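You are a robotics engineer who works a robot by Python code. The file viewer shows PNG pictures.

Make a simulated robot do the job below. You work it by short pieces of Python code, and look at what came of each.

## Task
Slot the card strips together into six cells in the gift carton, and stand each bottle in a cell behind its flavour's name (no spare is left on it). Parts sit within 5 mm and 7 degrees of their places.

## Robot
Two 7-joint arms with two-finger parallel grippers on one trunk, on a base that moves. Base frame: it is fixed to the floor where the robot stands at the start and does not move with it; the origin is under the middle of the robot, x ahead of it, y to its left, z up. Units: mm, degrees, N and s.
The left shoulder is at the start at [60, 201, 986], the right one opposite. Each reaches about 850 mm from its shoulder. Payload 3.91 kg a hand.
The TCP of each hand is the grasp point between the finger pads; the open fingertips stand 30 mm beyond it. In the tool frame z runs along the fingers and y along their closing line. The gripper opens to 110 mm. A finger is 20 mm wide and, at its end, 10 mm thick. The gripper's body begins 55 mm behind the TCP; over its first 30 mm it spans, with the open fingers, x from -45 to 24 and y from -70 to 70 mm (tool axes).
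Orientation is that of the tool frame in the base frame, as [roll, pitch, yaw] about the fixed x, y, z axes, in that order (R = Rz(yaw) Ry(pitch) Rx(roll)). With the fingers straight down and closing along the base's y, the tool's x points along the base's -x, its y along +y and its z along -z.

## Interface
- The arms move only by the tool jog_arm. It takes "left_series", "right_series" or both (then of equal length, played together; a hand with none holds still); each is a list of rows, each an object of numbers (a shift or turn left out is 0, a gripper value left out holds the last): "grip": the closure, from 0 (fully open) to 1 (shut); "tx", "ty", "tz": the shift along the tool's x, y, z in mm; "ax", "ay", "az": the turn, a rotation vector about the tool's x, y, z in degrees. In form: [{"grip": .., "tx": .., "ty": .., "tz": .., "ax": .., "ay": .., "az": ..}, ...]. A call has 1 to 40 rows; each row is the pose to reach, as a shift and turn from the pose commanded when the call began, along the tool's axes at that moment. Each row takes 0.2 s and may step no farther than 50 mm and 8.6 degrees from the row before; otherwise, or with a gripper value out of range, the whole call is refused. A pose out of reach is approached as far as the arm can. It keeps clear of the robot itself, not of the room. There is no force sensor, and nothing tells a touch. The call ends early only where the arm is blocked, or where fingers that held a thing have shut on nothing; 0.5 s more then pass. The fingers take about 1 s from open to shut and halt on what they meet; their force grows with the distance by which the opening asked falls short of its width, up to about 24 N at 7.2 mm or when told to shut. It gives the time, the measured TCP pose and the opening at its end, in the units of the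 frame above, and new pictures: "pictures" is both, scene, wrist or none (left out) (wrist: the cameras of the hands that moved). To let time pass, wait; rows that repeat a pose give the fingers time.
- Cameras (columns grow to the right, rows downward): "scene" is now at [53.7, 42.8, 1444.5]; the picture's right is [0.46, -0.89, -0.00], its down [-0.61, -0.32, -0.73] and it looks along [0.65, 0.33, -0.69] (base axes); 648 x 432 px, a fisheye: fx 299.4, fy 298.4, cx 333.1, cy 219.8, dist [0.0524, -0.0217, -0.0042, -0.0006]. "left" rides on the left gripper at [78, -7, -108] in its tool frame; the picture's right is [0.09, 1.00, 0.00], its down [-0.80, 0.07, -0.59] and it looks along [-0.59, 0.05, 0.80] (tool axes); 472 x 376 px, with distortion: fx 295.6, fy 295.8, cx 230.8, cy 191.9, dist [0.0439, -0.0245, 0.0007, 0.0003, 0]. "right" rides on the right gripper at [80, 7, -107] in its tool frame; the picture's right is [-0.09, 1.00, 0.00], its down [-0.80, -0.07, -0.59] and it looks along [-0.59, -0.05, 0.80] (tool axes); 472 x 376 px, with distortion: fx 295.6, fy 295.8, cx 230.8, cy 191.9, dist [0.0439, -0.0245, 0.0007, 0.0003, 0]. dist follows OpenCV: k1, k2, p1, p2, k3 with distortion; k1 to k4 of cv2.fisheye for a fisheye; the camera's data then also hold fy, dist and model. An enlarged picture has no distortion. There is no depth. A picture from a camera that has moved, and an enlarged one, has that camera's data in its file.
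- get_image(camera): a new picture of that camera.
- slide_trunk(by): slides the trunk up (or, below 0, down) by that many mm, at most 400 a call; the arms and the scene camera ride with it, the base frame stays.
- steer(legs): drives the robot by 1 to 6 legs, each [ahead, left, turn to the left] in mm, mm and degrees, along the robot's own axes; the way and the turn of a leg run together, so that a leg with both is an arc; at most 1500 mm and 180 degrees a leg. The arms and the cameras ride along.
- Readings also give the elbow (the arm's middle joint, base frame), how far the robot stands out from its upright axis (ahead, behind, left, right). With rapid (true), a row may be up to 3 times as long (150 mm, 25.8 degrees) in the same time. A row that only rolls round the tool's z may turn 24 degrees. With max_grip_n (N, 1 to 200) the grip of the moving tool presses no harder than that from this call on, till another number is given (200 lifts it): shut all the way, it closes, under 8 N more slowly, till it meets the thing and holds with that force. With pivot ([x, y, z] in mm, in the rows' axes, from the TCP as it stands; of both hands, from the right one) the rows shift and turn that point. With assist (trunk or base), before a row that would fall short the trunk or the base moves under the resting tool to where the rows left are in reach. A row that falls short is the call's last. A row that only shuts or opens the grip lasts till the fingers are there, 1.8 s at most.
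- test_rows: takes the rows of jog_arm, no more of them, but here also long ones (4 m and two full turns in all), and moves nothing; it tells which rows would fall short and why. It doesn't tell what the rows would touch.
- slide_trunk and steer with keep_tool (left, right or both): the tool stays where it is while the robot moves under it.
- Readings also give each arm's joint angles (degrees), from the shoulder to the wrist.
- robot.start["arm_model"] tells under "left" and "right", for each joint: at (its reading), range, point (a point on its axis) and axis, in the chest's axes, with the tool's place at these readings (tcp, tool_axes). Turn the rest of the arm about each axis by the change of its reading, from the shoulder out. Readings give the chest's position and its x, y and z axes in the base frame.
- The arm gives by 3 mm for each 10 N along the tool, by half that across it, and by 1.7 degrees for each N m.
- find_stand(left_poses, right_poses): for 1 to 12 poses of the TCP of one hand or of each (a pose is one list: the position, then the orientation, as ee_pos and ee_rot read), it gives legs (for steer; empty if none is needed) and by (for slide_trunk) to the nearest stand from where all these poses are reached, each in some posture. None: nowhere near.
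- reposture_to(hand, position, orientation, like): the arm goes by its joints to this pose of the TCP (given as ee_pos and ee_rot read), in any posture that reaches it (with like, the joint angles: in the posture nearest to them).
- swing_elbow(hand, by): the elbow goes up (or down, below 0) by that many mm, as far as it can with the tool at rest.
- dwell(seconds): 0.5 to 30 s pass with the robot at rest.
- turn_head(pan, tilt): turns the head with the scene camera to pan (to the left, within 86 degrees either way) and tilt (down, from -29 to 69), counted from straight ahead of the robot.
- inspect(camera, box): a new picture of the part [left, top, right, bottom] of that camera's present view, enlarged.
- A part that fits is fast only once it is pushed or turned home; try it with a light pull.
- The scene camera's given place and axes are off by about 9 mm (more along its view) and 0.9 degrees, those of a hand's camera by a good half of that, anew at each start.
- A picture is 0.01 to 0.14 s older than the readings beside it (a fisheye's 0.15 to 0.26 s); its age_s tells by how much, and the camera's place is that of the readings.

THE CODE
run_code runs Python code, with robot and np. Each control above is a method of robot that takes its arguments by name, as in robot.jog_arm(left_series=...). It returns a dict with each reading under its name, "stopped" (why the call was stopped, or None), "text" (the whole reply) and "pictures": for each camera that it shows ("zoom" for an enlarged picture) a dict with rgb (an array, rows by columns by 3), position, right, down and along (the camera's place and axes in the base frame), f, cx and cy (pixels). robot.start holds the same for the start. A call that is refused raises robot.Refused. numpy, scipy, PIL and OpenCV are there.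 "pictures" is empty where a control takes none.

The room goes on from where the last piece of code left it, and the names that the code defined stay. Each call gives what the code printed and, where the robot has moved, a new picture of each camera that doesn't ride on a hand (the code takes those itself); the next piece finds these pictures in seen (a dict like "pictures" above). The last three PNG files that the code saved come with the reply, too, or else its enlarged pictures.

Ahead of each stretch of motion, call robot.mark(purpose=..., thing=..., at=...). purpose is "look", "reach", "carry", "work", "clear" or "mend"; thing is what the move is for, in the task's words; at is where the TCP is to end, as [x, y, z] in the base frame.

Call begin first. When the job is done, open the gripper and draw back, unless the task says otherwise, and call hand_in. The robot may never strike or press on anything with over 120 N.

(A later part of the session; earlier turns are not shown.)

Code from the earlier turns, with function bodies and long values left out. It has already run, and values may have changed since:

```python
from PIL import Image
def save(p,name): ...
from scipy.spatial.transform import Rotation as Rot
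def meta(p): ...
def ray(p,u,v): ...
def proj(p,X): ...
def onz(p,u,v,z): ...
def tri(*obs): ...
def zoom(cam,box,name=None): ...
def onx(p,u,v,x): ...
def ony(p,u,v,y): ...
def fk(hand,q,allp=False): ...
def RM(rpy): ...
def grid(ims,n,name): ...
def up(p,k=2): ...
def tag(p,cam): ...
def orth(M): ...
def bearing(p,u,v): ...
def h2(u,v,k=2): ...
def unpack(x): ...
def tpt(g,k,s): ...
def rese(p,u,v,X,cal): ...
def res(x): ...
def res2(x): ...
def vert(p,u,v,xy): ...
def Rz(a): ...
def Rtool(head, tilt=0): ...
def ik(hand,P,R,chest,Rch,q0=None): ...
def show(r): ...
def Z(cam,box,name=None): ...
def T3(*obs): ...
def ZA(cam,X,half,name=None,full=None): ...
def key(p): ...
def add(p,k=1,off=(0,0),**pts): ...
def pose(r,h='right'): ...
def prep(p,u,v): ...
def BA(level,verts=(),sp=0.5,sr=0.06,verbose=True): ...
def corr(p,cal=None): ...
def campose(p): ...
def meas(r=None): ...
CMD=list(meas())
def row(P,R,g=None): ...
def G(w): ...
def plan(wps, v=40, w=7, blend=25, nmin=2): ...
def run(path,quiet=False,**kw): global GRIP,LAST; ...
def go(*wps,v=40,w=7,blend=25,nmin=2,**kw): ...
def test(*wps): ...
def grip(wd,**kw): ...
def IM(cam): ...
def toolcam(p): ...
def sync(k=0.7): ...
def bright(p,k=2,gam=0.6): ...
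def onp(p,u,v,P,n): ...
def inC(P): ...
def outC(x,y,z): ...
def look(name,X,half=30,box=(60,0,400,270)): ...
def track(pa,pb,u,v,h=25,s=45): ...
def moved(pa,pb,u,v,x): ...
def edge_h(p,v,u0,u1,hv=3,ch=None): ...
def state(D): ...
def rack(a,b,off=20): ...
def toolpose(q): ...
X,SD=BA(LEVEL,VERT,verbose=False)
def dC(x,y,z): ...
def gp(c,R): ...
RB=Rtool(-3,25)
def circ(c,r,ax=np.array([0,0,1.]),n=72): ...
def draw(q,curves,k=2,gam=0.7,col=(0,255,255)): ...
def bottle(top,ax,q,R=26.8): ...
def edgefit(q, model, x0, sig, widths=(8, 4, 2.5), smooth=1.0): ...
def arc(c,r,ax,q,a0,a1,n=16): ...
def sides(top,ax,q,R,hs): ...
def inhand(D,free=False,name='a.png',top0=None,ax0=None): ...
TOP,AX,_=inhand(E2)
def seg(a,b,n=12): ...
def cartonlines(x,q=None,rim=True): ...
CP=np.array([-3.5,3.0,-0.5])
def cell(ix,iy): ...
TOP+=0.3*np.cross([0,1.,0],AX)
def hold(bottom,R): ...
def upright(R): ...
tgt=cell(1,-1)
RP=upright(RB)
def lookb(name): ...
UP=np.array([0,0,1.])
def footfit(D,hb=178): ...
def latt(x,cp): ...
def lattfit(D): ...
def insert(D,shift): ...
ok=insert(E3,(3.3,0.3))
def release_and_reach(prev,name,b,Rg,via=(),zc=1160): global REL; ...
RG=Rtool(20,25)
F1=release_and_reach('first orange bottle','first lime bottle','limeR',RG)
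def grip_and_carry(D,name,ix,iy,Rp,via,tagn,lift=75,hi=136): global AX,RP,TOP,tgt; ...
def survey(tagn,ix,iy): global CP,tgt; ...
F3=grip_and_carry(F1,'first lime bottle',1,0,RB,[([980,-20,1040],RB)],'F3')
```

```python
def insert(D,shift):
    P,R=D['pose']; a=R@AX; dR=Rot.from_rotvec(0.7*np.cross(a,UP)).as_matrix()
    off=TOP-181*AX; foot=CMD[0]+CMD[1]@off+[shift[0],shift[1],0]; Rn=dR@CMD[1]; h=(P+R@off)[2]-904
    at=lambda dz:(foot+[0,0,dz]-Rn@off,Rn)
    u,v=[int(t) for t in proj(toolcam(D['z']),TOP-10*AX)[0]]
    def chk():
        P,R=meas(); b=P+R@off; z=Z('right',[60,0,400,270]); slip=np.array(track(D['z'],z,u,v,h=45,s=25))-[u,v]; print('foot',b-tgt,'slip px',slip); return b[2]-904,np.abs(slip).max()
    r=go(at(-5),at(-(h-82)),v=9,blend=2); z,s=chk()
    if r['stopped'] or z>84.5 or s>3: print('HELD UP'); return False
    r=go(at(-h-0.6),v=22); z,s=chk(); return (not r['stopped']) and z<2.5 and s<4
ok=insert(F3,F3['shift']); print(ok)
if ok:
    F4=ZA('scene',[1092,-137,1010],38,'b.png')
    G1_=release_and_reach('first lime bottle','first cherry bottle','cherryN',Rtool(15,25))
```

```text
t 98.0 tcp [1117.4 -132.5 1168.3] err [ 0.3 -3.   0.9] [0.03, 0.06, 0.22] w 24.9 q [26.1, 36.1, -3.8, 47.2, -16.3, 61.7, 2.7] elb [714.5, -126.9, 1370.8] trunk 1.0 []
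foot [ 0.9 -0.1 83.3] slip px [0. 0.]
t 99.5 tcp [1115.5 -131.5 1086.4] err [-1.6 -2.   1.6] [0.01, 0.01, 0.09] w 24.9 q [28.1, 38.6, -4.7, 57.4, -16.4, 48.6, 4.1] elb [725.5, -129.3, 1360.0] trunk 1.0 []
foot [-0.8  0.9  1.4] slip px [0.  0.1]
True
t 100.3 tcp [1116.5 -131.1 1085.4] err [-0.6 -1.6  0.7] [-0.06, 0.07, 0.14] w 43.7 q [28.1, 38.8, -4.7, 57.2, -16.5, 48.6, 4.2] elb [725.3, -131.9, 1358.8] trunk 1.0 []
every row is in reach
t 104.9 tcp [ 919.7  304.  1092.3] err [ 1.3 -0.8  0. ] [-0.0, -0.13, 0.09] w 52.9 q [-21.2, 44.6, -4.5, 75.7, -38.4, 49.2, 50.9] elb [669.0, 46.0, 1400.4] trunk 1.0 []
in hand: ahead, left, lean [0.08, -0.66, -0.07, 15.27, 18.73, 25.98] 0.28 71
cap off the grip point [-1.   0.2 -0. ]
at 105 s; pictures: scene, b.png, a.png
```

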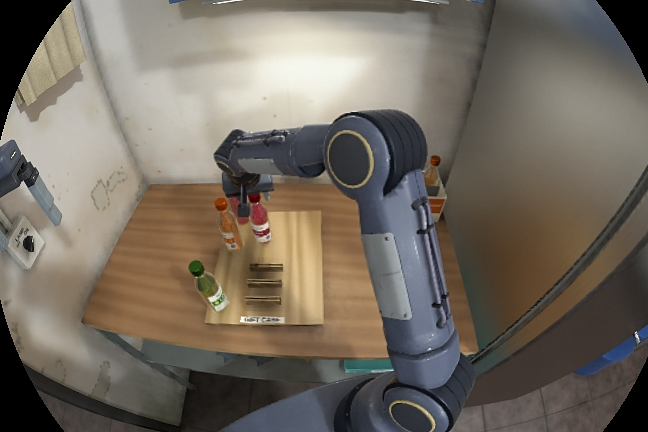

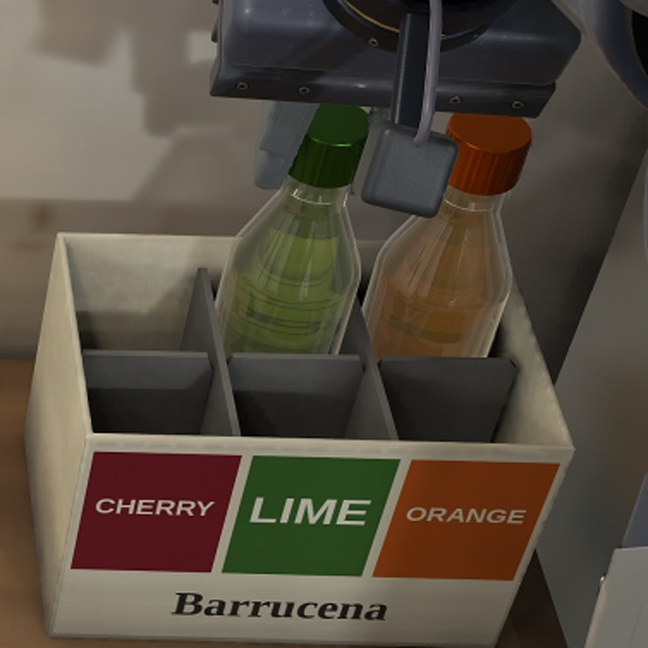

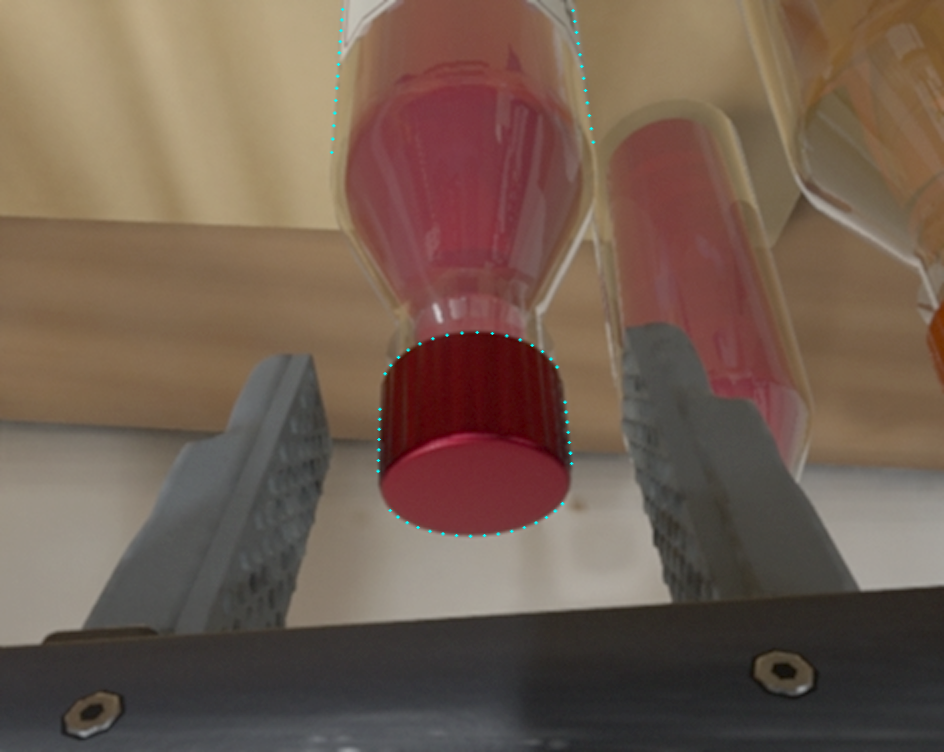

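```python
CP=CP+[0.4,1.5,0]   # aim a little away from the neighbour; measured anew above the cell
G3=grip_and_carry(G1_,'first cherry bottle',1,1,RB,[([1040,90,1042],RB)],'G3')
```

```text
t 106.1 tcp [ 921.3  304.9 1093.2] err [ 2.9 -0.3  0.9] [-0.21, -0.14, -0.02] w 24.9 q [-21.3, 44.7, -4.5, 75.4, -38.3, 49.5, 50.8] elb [668.3, 47.3, 1400.5] trunk 1.0 []
in hand: ahead, left, lean [-0.64, -0.25, 0.03, 15.27, 18.73, 25.98] 0.27 68
every row is in reach
t 110.0 tcp [1114.9  -76.9 1198.7] err [-1.4 -4.1 -2.1] [0.11, -0.01, 0.01] w 24.8 q [19.1, 36.4, -3.7, 44.5, -20.3, 66.6, 9.3] elb [714.3, -103.5, 1376.1] trunk 1.0 []
bottom by joints [1119.3  -76.8 1015.9] off target [ -1.4  -3.7 111.9] lean [0.02, -0.19]
carton [-3.1  2.7 -0.5] 0.25 120
foot shift seen [-3.1  0.6  1.9] 0.74 72
lattice dx, dy, yawL, yawR [ 0.9  0.6 -0.3  0.4] 0.27 111
shift [3.5 2.1]
at 110 s; pictures: scene, c.png, a.png, b.png
```

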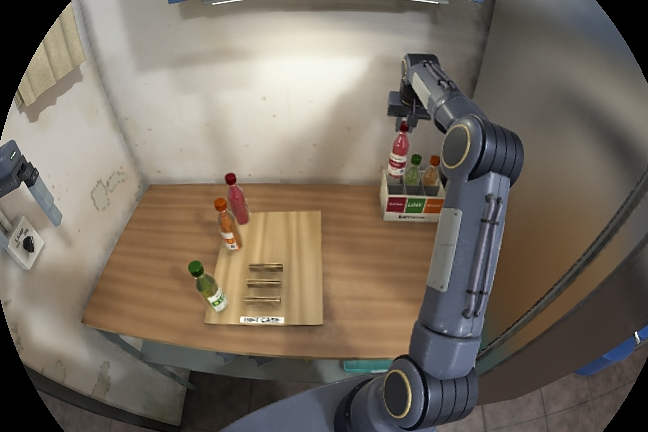

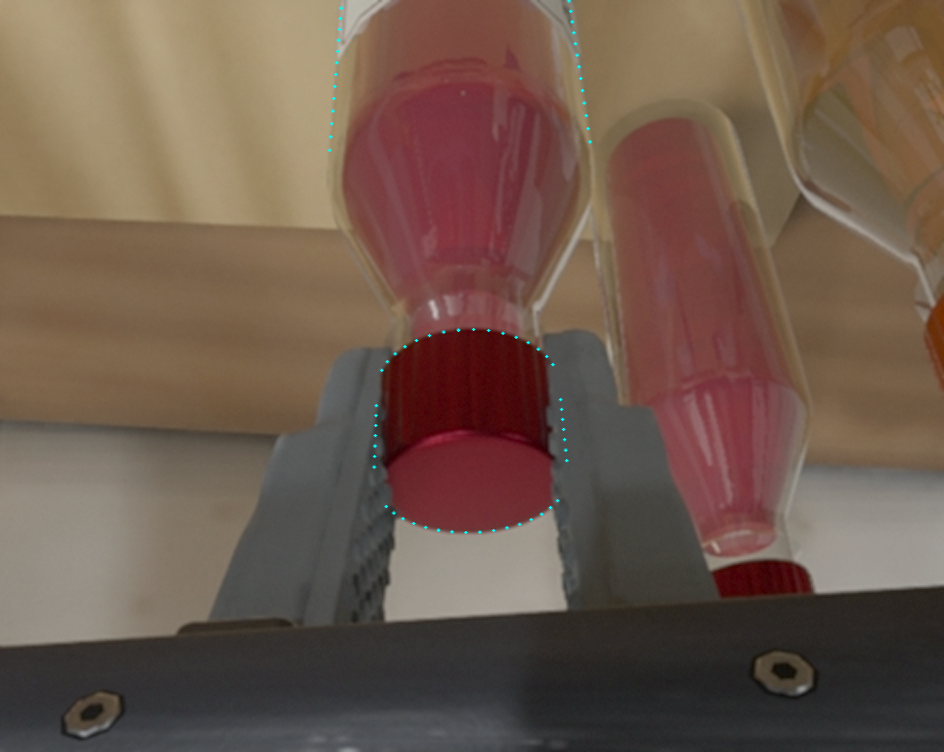

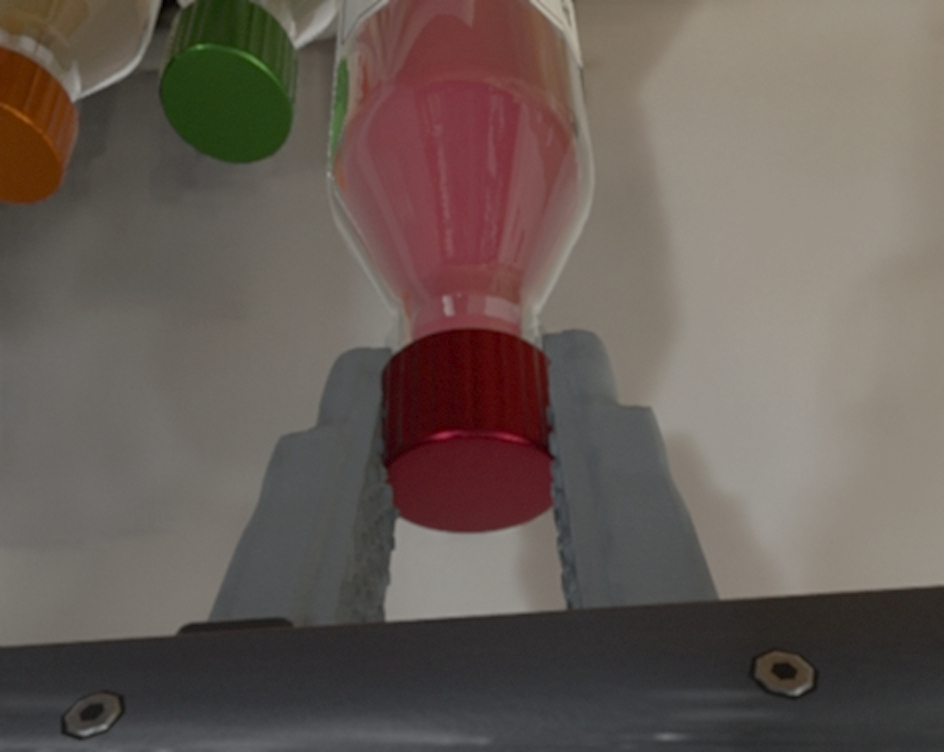

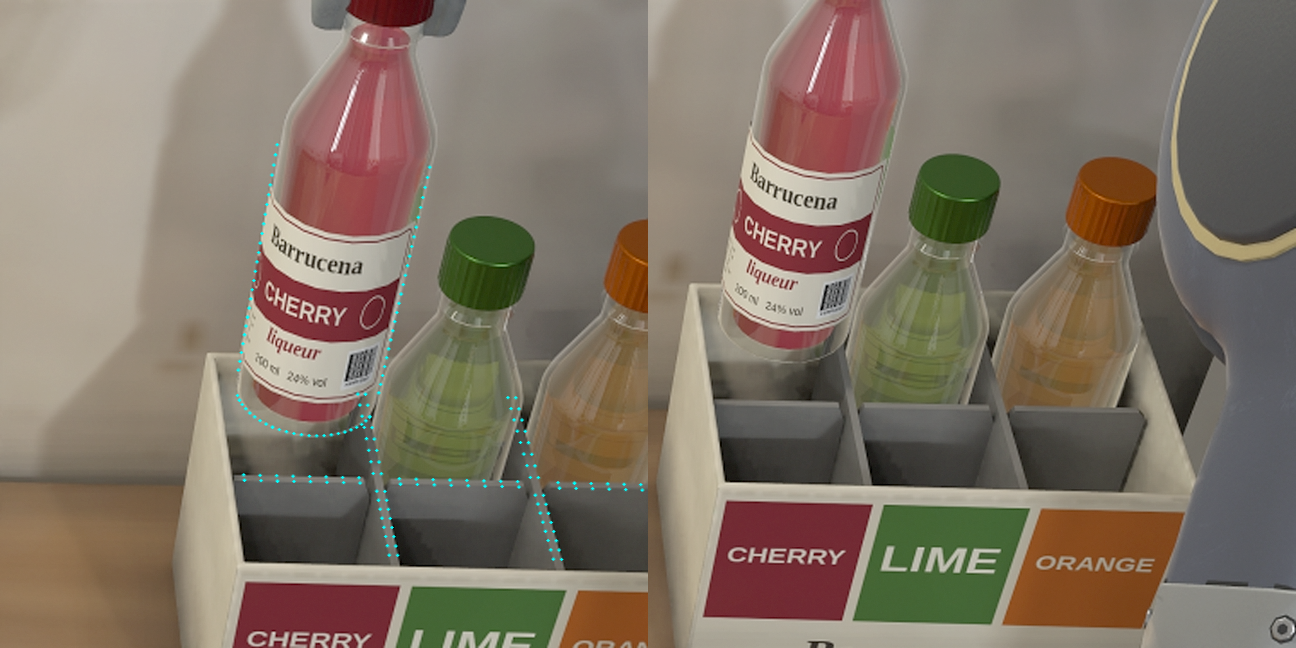

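```python
P,R=G3['pose']; q=corr(G3['s2']); top=P+R@TOP; ax=R@AX
m=[arc(top-ax*177.6,26,ax,q,110,250,14)]+sides(top,ax,q,26,np.arange(76,174,8))+[arc(top-ax*18.7,15.2,ax,q,120,240,7)]
Image.fromarray(draw(q,m,2)[:1000,350:1000]).save('a.png')
# neighbour's cap in both cameras, as a check of the hand's place
def capfit(qs,c0,sz=0.5):
    def model(x,q): return [arc(x,14.9,UP,q,-80,80),arc(x-UP*18.7,15.27,UP,q,110,250)]+sides(x,UP,q,15.27,np.arange(3,17,2))
    return edgefit(qs,model,c0,np.array([4,4,sz]),(8,4,2.5))
c0=cell(1,0)+[0,0,181]; print(c0,capfit(corr(G3['s2']),c0,.01),capfit(corr(G3['z']),c0,.01))
c0=cell(1,-1)+[0,0,181]; print(c0,capfit(corr(F3['s2']),c0,.01),capfit(corr(F3['z']),c0,.01))
```

```text
[1121.9 -133.5 1085. ] (array([1122.6, -131.5, 1085. ]), 0.25, 46) (array([1121.4, -131.7, 1085. ]), 0.47, 38)
[1123.5 -192.5 1085. ] (array([1124.6, -191.1, 1085. ]), 0.26, 46) (array([1122.3, -190.6, 1085. ]), 0.55, 37)
at 110 s; pictures: a.png
```

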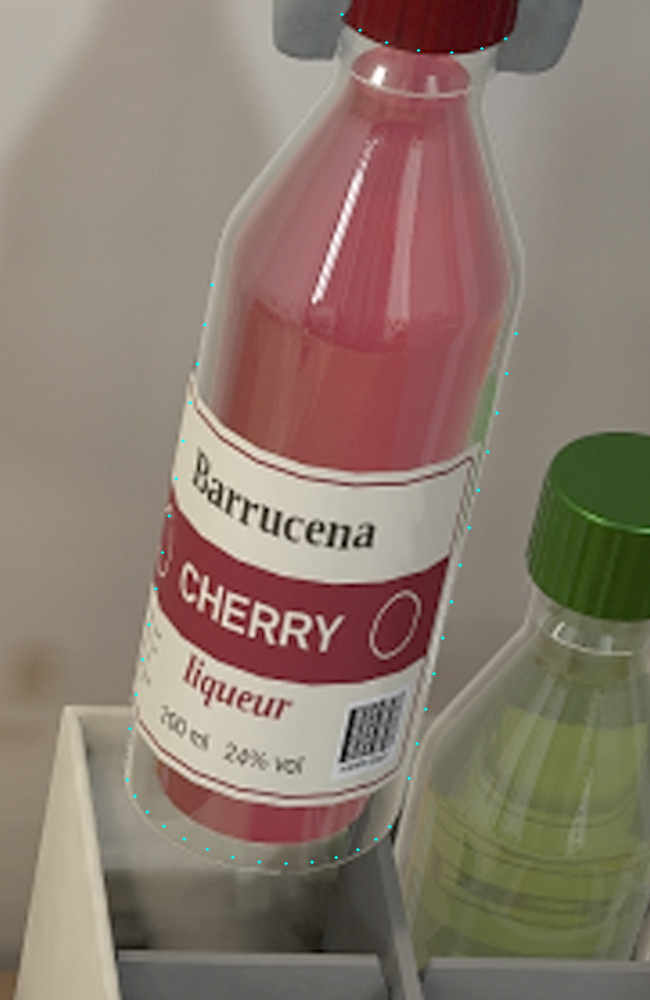

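```python
a=R@AX+[2.0/181,0,0]; AX=R.T@(a/np.linalg.norm(a))
ok=insert(G3,(3.6,2.0)); print(ok)
if ok:
    G4=ZA('scene',[1092,-137,1010],38,'b.png')
    H1=release_and_reach('first cherry bottle','second orange bottle','orangeL',Rtool(40,20))
```

```text
t 112.0 tcp [1117.   -71.7 1168.8] err [-1.5 -1.3 -2.1] [0.34, 0.07, -0.03] w 24.8 q [19.5, 36.8, -4.1, 49.2, -20.5, 61.1, 10.7] elb [717.6, -101.4, 1376.7] trunk 1.0 []
foot [-0.2  3.  82. ] slip px [ 0. -0.]
t 113.5 tcp [1116.5  -72.6 1087.1] err [-2.  -2.2 -1.2] [0.22, -0.03, -0.05] w 24.8 q [21.4, 39.7, -5.4, 58.7, -21.0, 48.3, 12.9] elb [725.8, -106.5, 1361.0] trunk 1.0 []
foot [-0.4  1.7  0.3] slip px [0.1 0.1]
True
t 114.6 tcp [1116.2  -72.1 1086.9] err [-2.3 -1.7 -1.4] [0.23, -0.03, -0.06] w 43.5 q [21.4, 39.8, -5.4, 58.8, -21.0, 48.3, 13.0] elb [729.9, -102.7, 1363.6] trunk 1.0 []
every row is in reach
t 119.3 tcp [ 885.8  384.2 1093.8] err [-1.7  0.1  1.1] [-0.02, 0.16, -0.01] w 52.6 q [-20.3, 52.0, 4.9, 63.7, -31.5, 55.7, 24.5] elb [685.6, 74.8, 1371.8] trunk 1.0 []
in hand: ahead, left, lean [0.8, -0.89, -0.03, 15.27, 18.73, 25.98] 0.26 83
cap off the grip point [ 3.  -0.3 -1.1]
at 119 s; pictures: scene, b.png, a.png
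```

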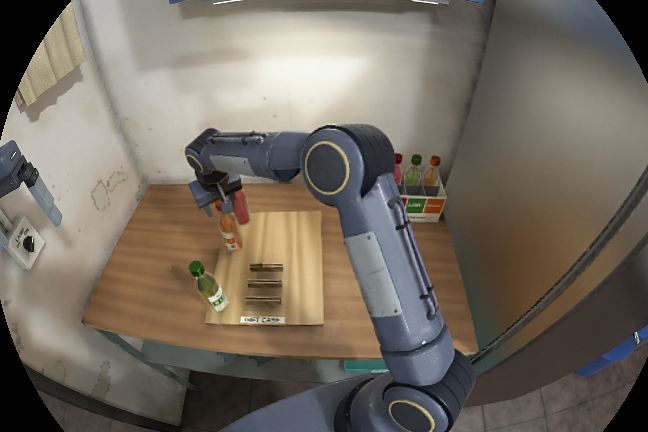

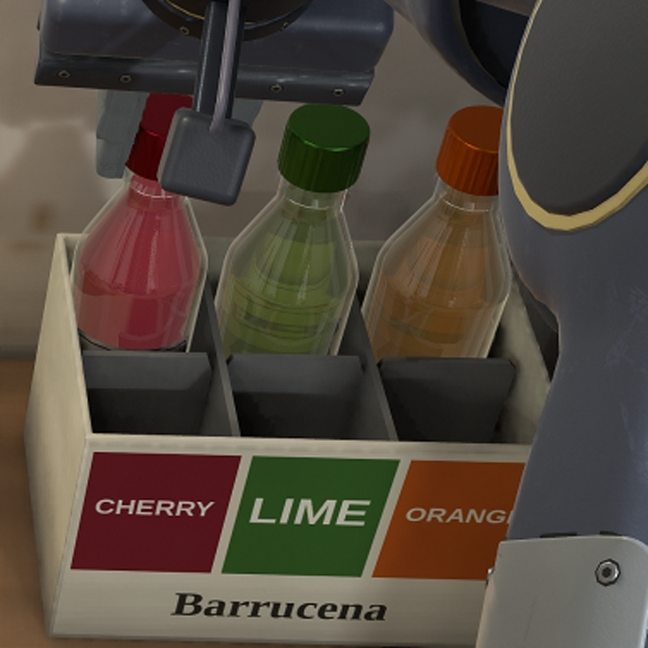

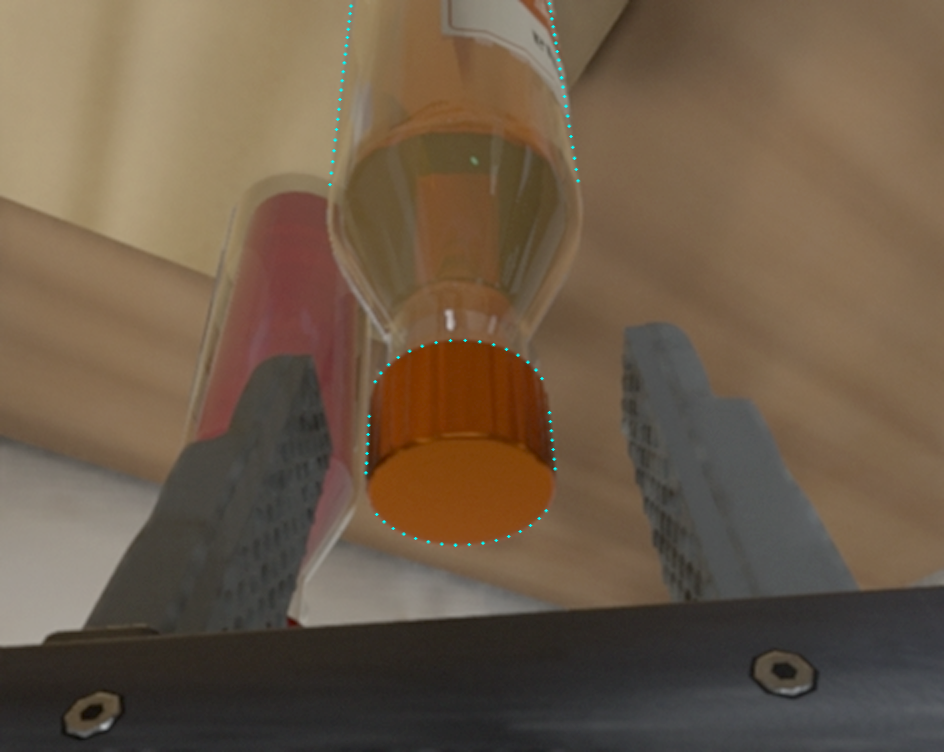

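```python
R20=Rtool(-3,20)
CP=CP+[0,1.0,0]
H3=grip_and_carry(H1,'second orange bottle',-1,-1,R20,[([985,20,1042],Rtool(8,20))],'H3')
```

```text
t 120.4 tcp [ 887.8  383.2 1094.1] err [-1.1  0.7  1.4] [-0.21, 0.09, 0.08] w 25.0 q [-20.1, 52.0, 4.8, 63.6, -31.5, 55.7, 24.3] elb [685.6, 74.8, 1371.8] trunk 1.0 []
in hand: ahead, left, lean [1.83, -0.35, -0.07, 15.27, 18.73, 25.98] 0.3 80
every row is in reach
t 125.9 tcp [1056.1 -193.4 1196.7] err [-1.7 -0.6 -5. ] [0.14, 0.24, -0.37] w 24.7 q [28.6, 27.2, -9.3, 53.0, -9.9, 68.3, -5.4] elb [675.5, -142.3, 1401.6] trunk 1.0 []
bottom by joints [1061.5 -193.3 1013. ] off target [ -2.4  -0.2 109. ] lean [0.15, -0.21]
carton [-3.1  2.8 -0.5] 0.25 121
foot shift seen [ 0.4 -1.6  1.1] 0.46 72
lattice dx, dy, yawL, yawR [ 0.7  0.6 -0.1  0.4] 0.26 108
shift [2.6 0.6]
at 126 s; pictures: scene, c.png, a.png, b.png
```

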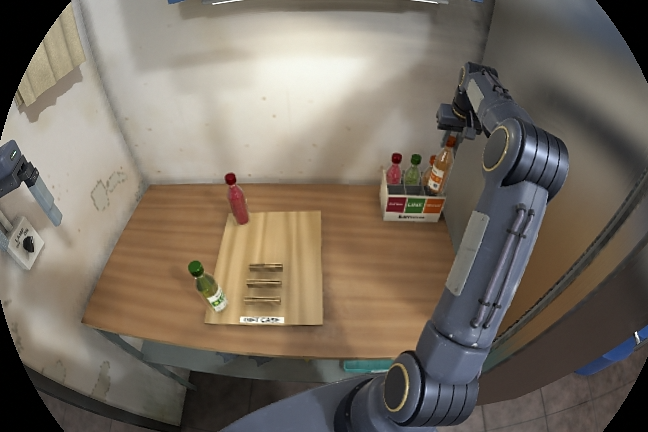

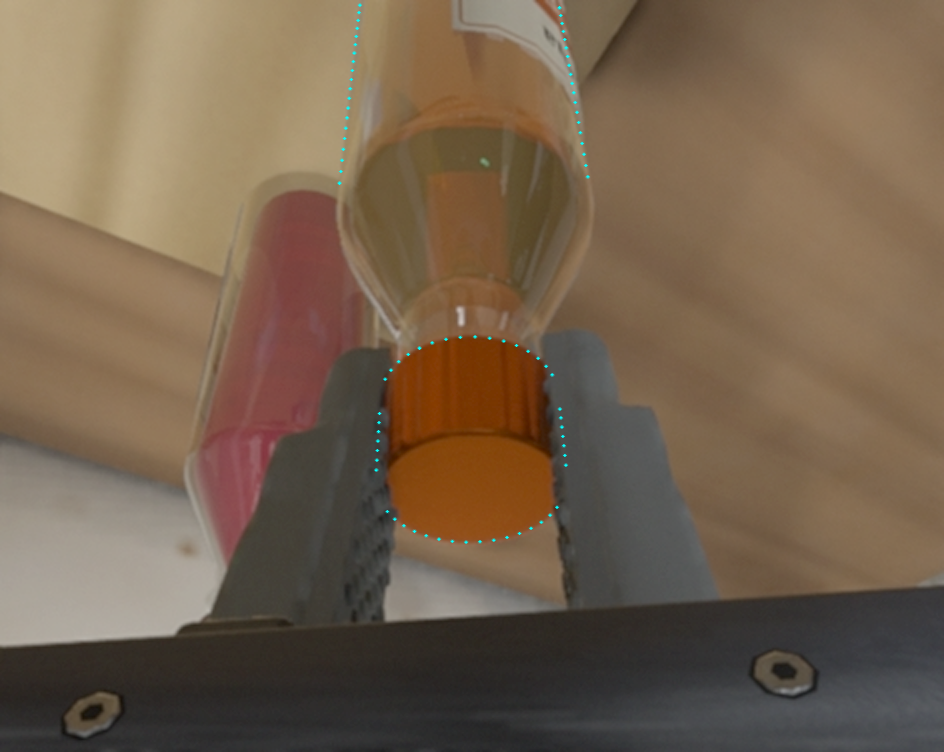

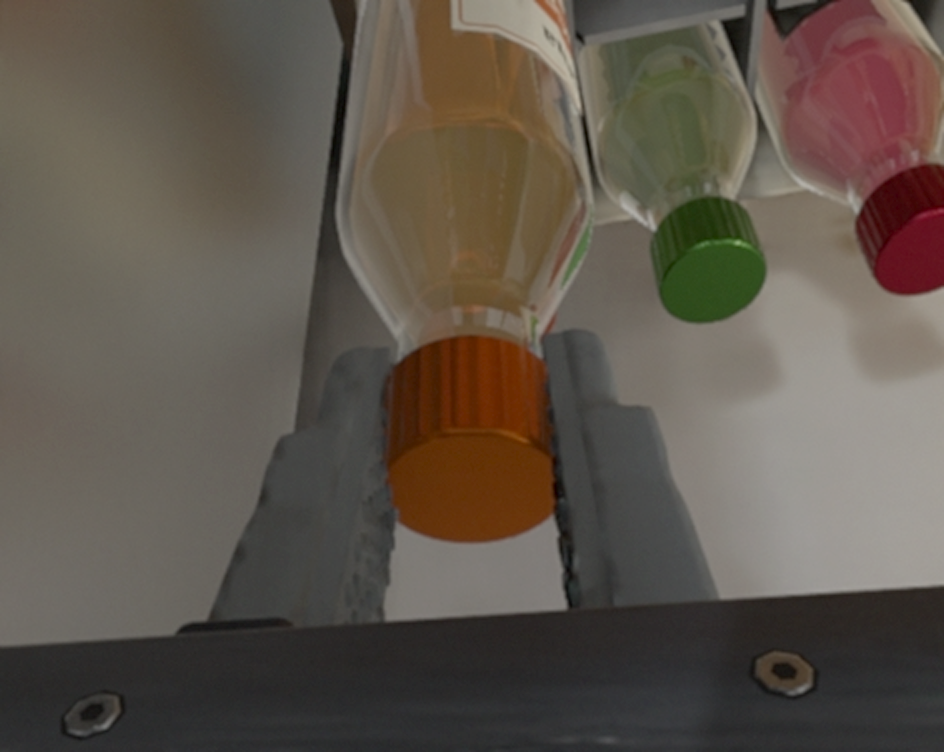

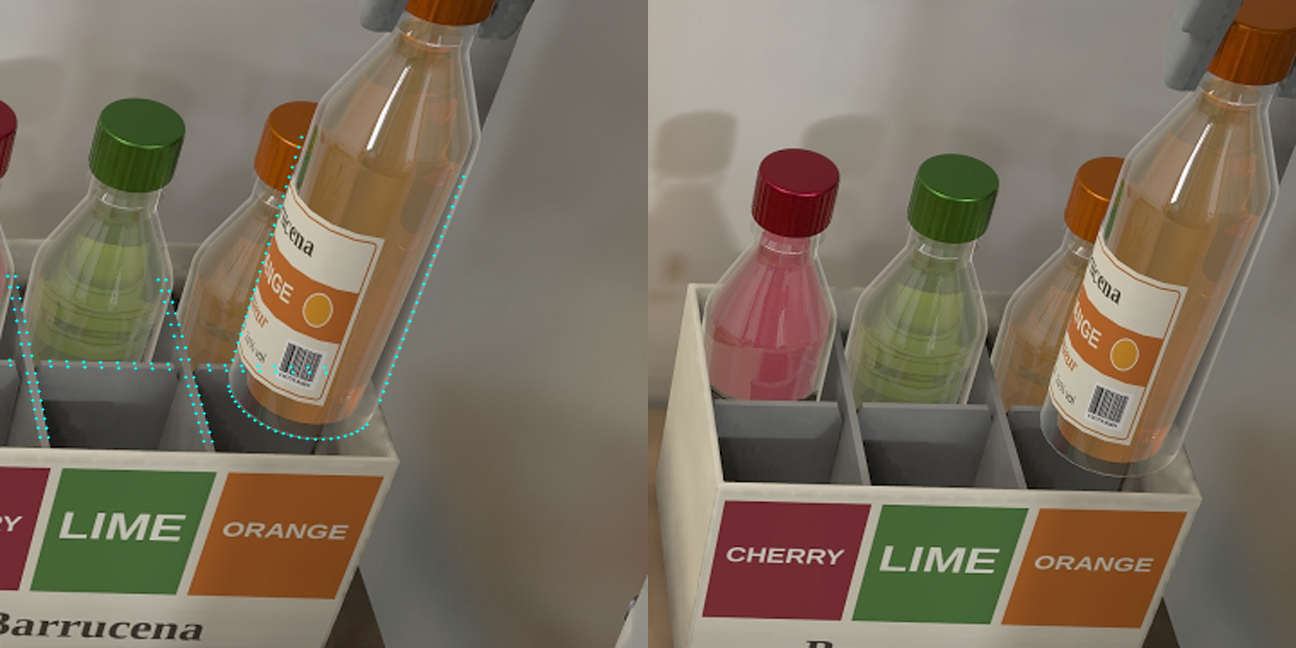

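```python
def insert(D,shift):
    P,R=D['pose']; a=R@AX; dR=Rot.from_rotvec(0.7*np.cross(a,UP)).as_matrix()
    off=TOP-181*AX; foot=CMD[0]+CMD[1]@off+[shift[0],shift[1],0]; Rn=dR@CMD[1]; h=(P+R@off)[2]-904
    at=lambda dz:(foot+[0,0,dz]-Rn@off,Rn)
    u,v=[int(t) for t in proj(toolcam(D['z']),TOP-10*AX)[0]]
    def chk():
        P,R=meas(); b=P+R@off; z=Z('right',[60,0,400,270]); slip=np.array(track(D['z'],z,u,v,h=45,s=25))-[u,v]; print('foot',b-tgt,'slip px',slip); return b[2]-904,np.abs(slip).max()
    r=go(at(-float(np.clip(h-108,0.5,5))),at(-(h-82)),v=9,blend=1.5); z,s=chk()
    if r['stopped'] or z>84.8 or s>3: print('HELD UP'); return False
    r=go(at(-h-0.9),v=22); z,s=chk(); return (not r['stopped']) and z<2.5 and s<4
ok=insert(H3,H3['shift']); print(ok)
if ok:
    H4=ZA('scene',[1092,-137,1010],38,'b.png')
    I1=release_and_reach('second orange bottle','second lime bottle','limeL',Rtool(45,20))
```

```text
t 127.3 tcp [1058.3 -193.8 1170.7] err [-1.7 -2.  -4. ] [0.23, 0.34, -0.36] w 24.7 q [29.4, 28.1, -9.4, 56.1, -9.7, 64.3, -5.4] elb [680.7, -146.8, 1399.3] trunk 1.0 []
foot [-0.6 -0.1 83. ] slip px [-0.   0.1]
t 128.8 tcp [1057.6 -193.6 1086.7] err [-2.4 -1.8 -5.1] [0.25, 0.32, -0.36] w 24.7 q [31.6, 31.3, -9.7, 65.8, -9.0, 51.0, -5.5] elb [693.1, -146.0, 1386.1] trunk 1.0 []
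foot [-1.3  0.1 -1.1] slip px [0.  0.1]
True
t 129.6 tcp [1057.3 -192.5 1087.6] err [-2.7 -0.8 -4.2] [0.33, -0.14, -0.28] w 43.7 q [31.6, 31.2, -9.6, 66.1, -9.0, 50.4, -5.5] elb [695.1, -150.7, 1383.5] trunk 1.0 []
every row is in reach
t 135.1 tcp [ 696.4  379.7 1091.6] err [ 0.9 -0.3 -1.1] [-0.19, 0.33, 0.22] w 52.6 q [-31.6, 40.9, 12.5, 93.1, -42.6, 49.4, 50.5] elb [629.1, 54.1, 1422.1] trunk 1.0 []
in hand: ahead, left, lean [1.06, -0.49, -0.18, 15.27, 18.73, 25.98] 0.31 85
cap off the grip point [0.2 0.8 1.1]
at 135 s; pictures: scene, b.png, a.png
```

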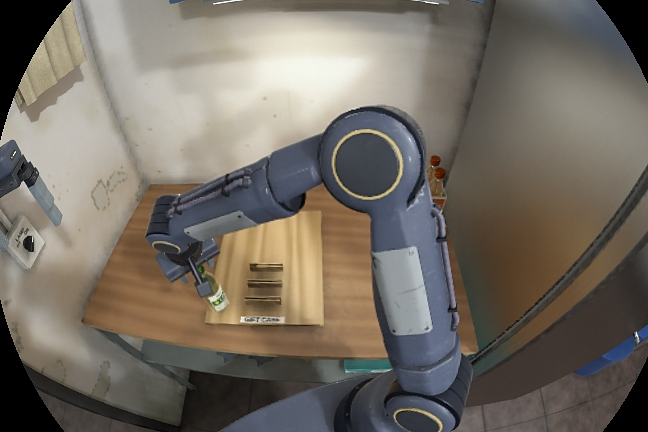

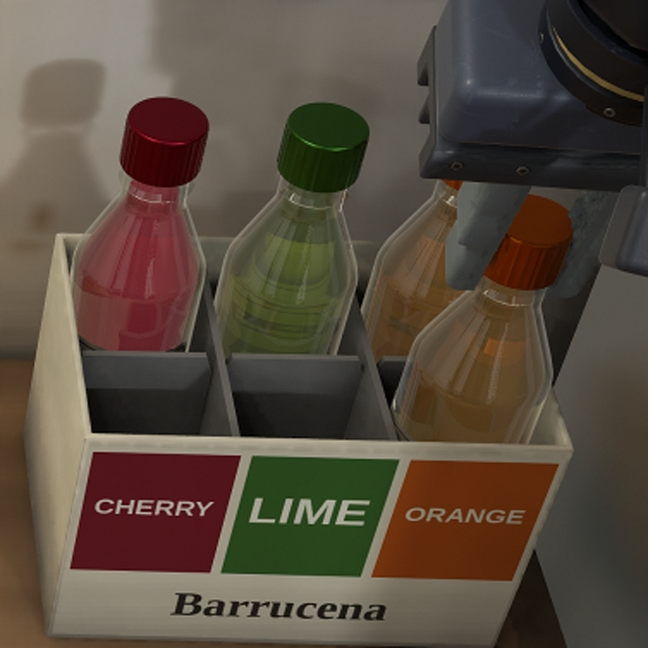

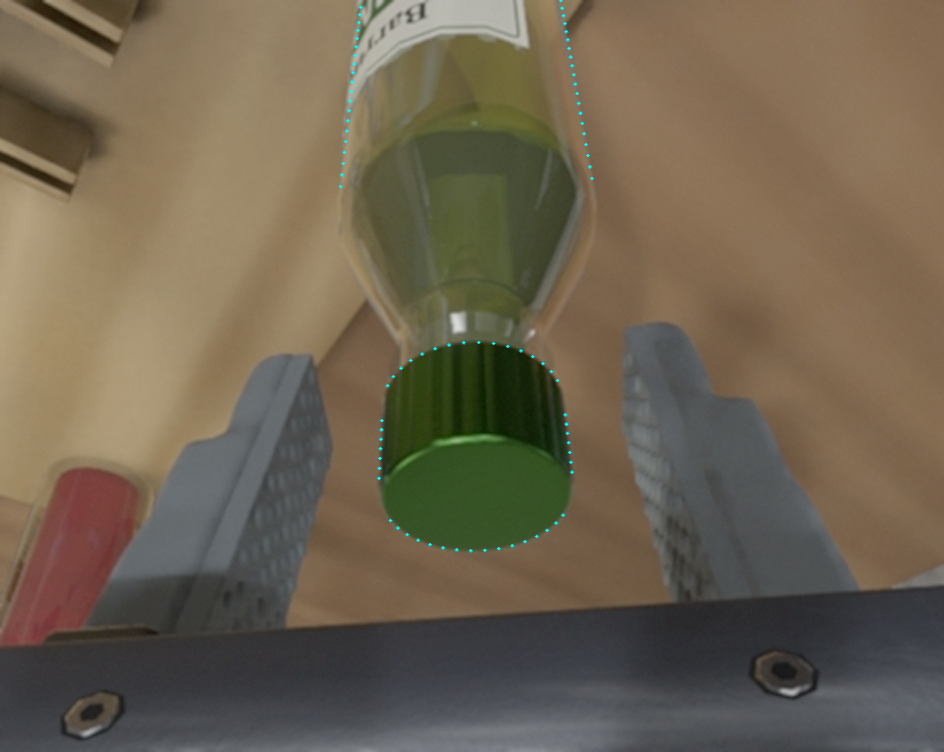

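```python
def grip_and_carry(D,name,ix,iy,Rp,via,tagn,lift=75,hi=140):
    global TOP,AX,tgt,RP
    o=np.clip(D['off'],-5,5); ey=CMD[1][:,1]; o=ey*(o@ey)
    r=run([(CMD[0]+o,CMD[1],G(40)),(CMD[0]+o,CMD[1],1.0)])
    if not 22<r['right_width']<32: print('no bottle'); return
    D2_=dict(pose=meas(),z=Z('right',[60,0,400,270])); TOP,AX,_=inhand(D2_,name='a.png'); TOP[1]=-0.2
    tgt=cell(ix,iy); RP=upright(Rp); sync(0.8); P1=CMD[0].copy()
    W=[(P1+(np.array([0,0,lift]) if np.isscalar(lift) else np.array(lift)),CMD[1])]+[(hold(p,R_),R_) for p,R_ in via]+[(hold(tgt+[0,2,hi],RP),RP),(hold(tgt+[0,2,117],RP),RP)]
    t=robot.test_rows(right_series=[row(q[0],q[1]) for q in W])['text']; print(t)
    if 'every row' not in t: return
    robot.mark(purpose='carry',thing=name,at=hold(tgt,RP).round(1).tolist())
    go(*W,v=35,blend=14)
    return survey(tagn,ix,iy)
I3=grip_and_carry(I1,'second lime bottle',-1,0,R20,[([960,0,1044],Rtool(8,20))],'I3',lift=85)
```

```text
t 136.2 tcp [ 695.6  380.1 1092.3] err [ 0.4 -0.2 -0.4] [0.23, 0.01, 0.21] w 24.8 q [-32.0, 40.6, 12.3, 93.5, -43.1, 48.9, 51.1] elb [628.4, 51.4, 1427.1] trunk 1.0 []
in hand: ahead, left, lean [1.05, -0.83, -0.62, 15.27, 18.73, 25.98] 0.47 81
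every row is in reach
t 142.0 tcp [1055.5 -133.2 1204.1] err [-1.9  0.   1.2] [-0.03, 0.06, -0.2] w 24.8 q [21.9, 26.3, -7.6, 56.5, -15.7, 67.6, 3.5] elb [670.9, -131.1, 1409.1] trunk 1.0 []
bottom by joints [1060.3 -133.2 1022.2] off target [ -2.1   1.9 118.2] lean [0.11, -0.15]
carton [-3.1  2.9 -0.5] 0.25 118
foot shift seen [-1.9 -2.  -0.8] 0.32 72
lattice dx, dy, yawL, yawR [ 0.6  0.5 -0.2  0.1] 0.3 95
shift [ 3.6 -0. ]
at 142 s; pictures: scene, a.png, b.png
```

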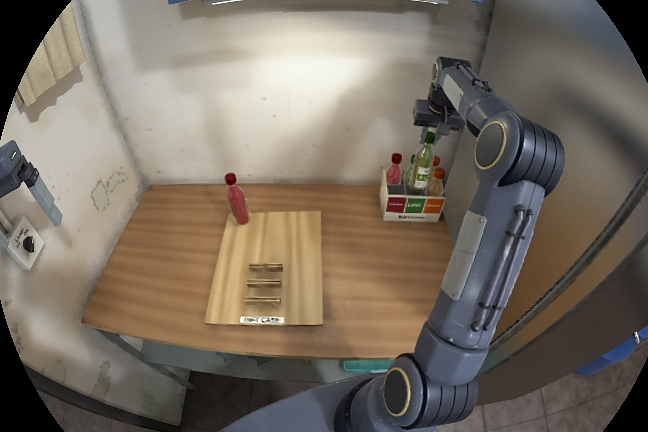

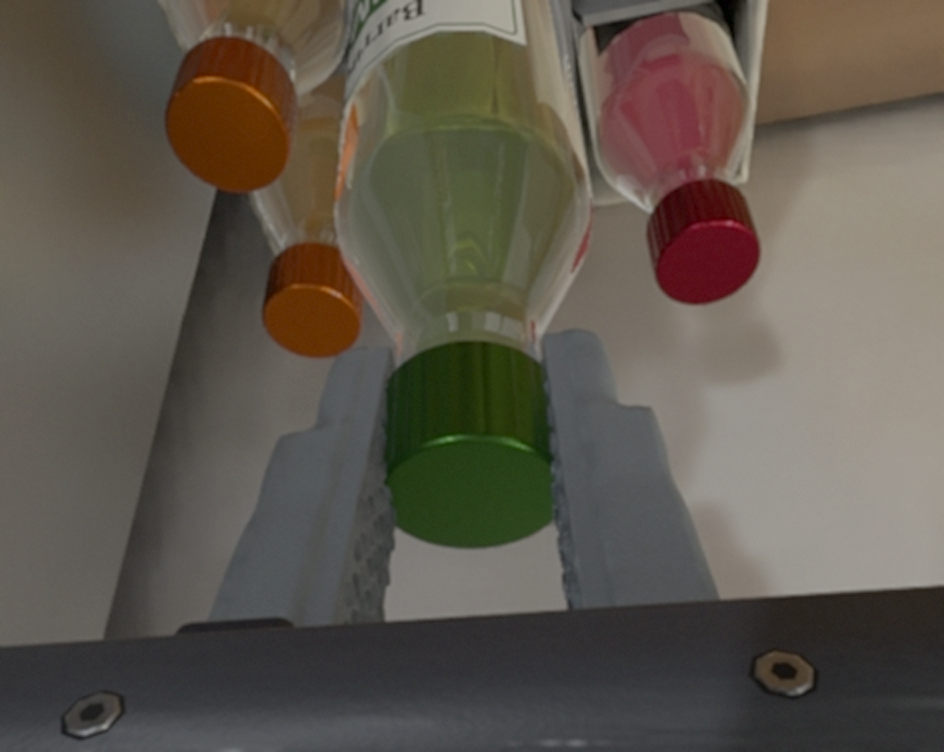

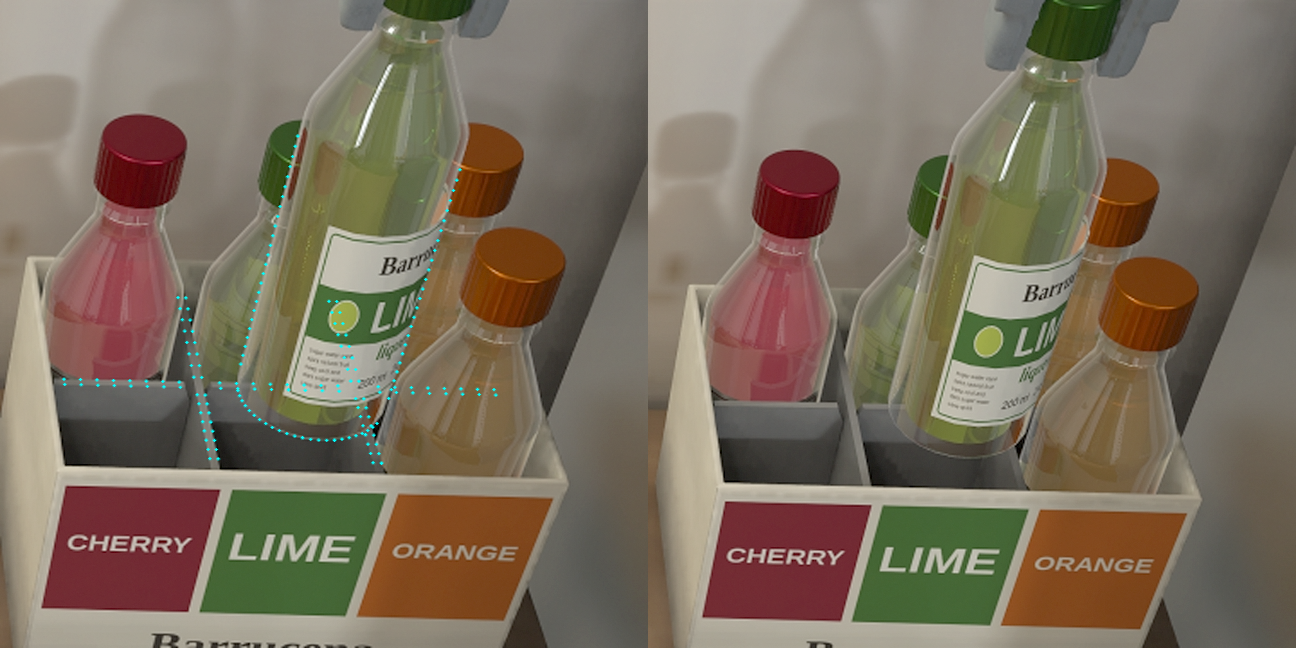

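```python
ok=insert(I3,(3.5,0.4)); print(ok)
if ok:
    I4=ZA('scene',[1092,-137,1010],38,'b.png')
    J1=release_and_reach('second lime bottle','second cherry bottle','cherryF',Rtool(35,25))
```

```text
t 143.5 tcp [1060.1 -133.9 1166.7] err [-0.5 -1.4  0.1] [0.12, 0.14, -0.25] w 24.8 q [23.1, 27.8, -7.9, 60.7, -15.4, 61.8, 3.8] elb [677.9, -130.6, 1405.9] trunk 1.0 []
foot [ 2.3  0.8 80.8] slip px [0. 0.]
t 145.1 tcp [1059.5 -135.2 1086.1] err [-1.1 -2.8  2.3] [0.2, 0.05, -0.2] w 24.8 q [25.7, 31.3, -8.5, 69.4, -14.9, 48.9, 4.2] elb [696.5, -132.1, 1392.5] trunk 1.0 []
foot [ 2.  -0.3  0.2] slip px [-0.1  0.1]
True
t 145.9 tcp [1059.8 -135.1 1085.3] err [-0.8 -2.6  1.5] [-0.16, -0.01, -0.25] w 44.0 q [25.3, 31.5, -8.8, 69.4, -15.4, 48.8, 4.6] elb [696.1, -129.3, 1389.5] trunk 1.0 []
every row is in reach
t 150.9 tcp [ 986.   387.9 1092.1] err [-1.1  0.9 -0.1] [-0.06, 0.17, 0.1] w 52.8 q [-15.7, 62.2, 2.2, 42.0, -28.5, 58.4, 17.2] elb [713.1, 100.7, 1319.9] trunk 1.0 []
in hand: ahead, left, lean [1.01, 0.27, -0.27, 15.27, 18.73, 25.98] 0.27 73
cap off the grip point [ 1.7 -0.   0.2]
at 151 s; pictures: scene, b.png, a.png
```

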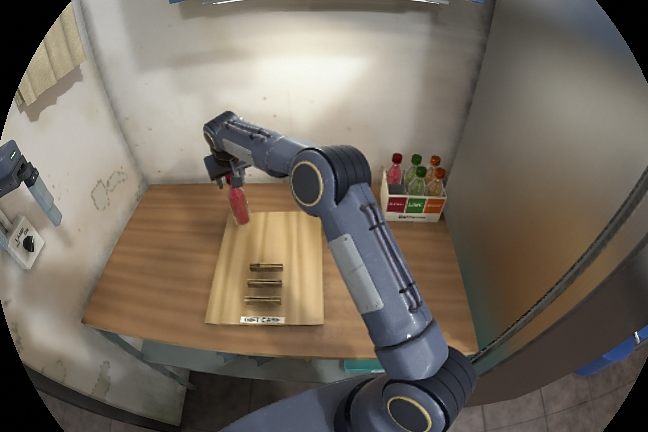

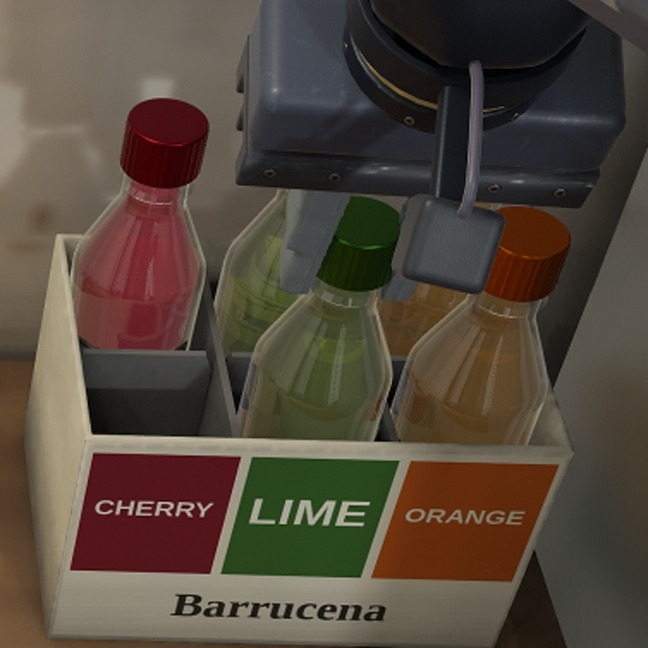

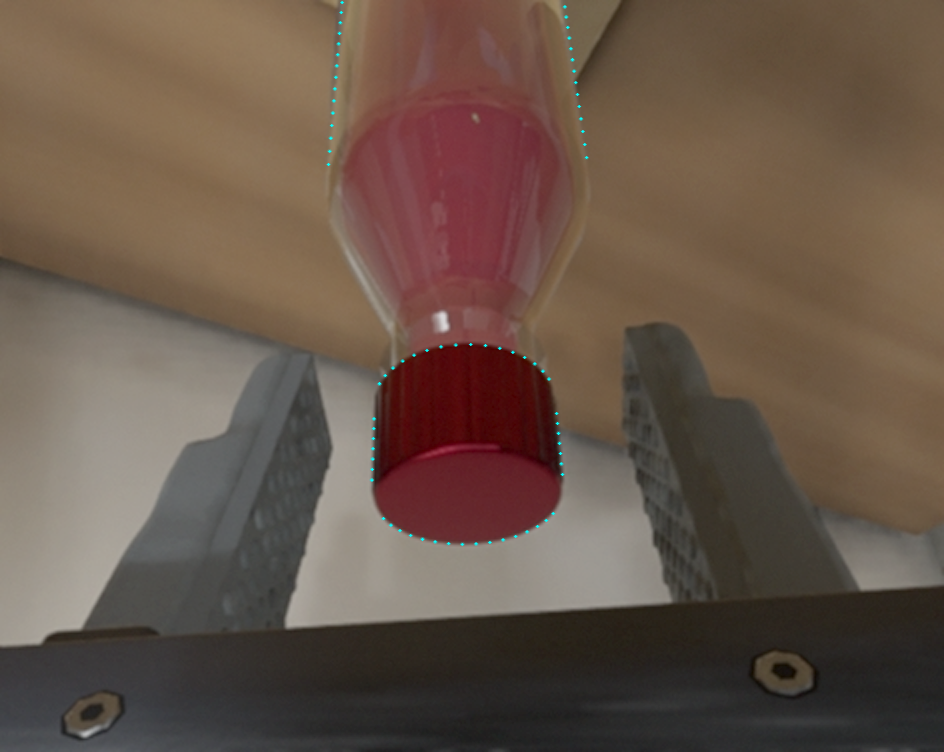

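```python
J3=grip_and_carry(J1,'second cherry bottle',-1,1,RB,[([1022,120,1044],Rtool(10,25))],'J3',lift=55)
```

```text
t 152.0 tcp [ 988.5  385.6 1092.7] err [ 0.8 -0.6  0.5] [-0.3, 0.25, 0.12] w 24.8 q [-15.6, 62.3, 2.2, 41.8, -28.4, 58.7, 17.0] elb [713.1, 100.7, 1319.9] trunk 1.0 []
in hand: ahead, left, lean [1.81, -0.57, -0.49, 15.27, 18.73, 25.98] 0.34 72
every row is in reach
t 156.7 tcp [1050.3  -73.5 1199.2] err [-3.1  0.6 -4.1] [0.14, -0.06, 0.02] w 24.8 q [13.6, 23.7, -8.7, 66.3, -21.1, 58.7, 13.5] elb [654.2, -112.7, 1424.7] trunk 1.0 []
bottom by joints [1057.8  -72.9 1016.9] off target [ -2.9   3.1 112.9] lean [-0.22, -0.36]
carton [-3.2  2.8 -0.6] 0.25 121
foot shift seen [-2.8 -1.6 -0.8] 0.46 73
lattice dx, dy, yawL, yawR [-1.  -0.2 -1.3  0.2] 0.73 79
shift [ 4.2 -2.2]
at 157 s; pictures: scene, a.png, b.png
```

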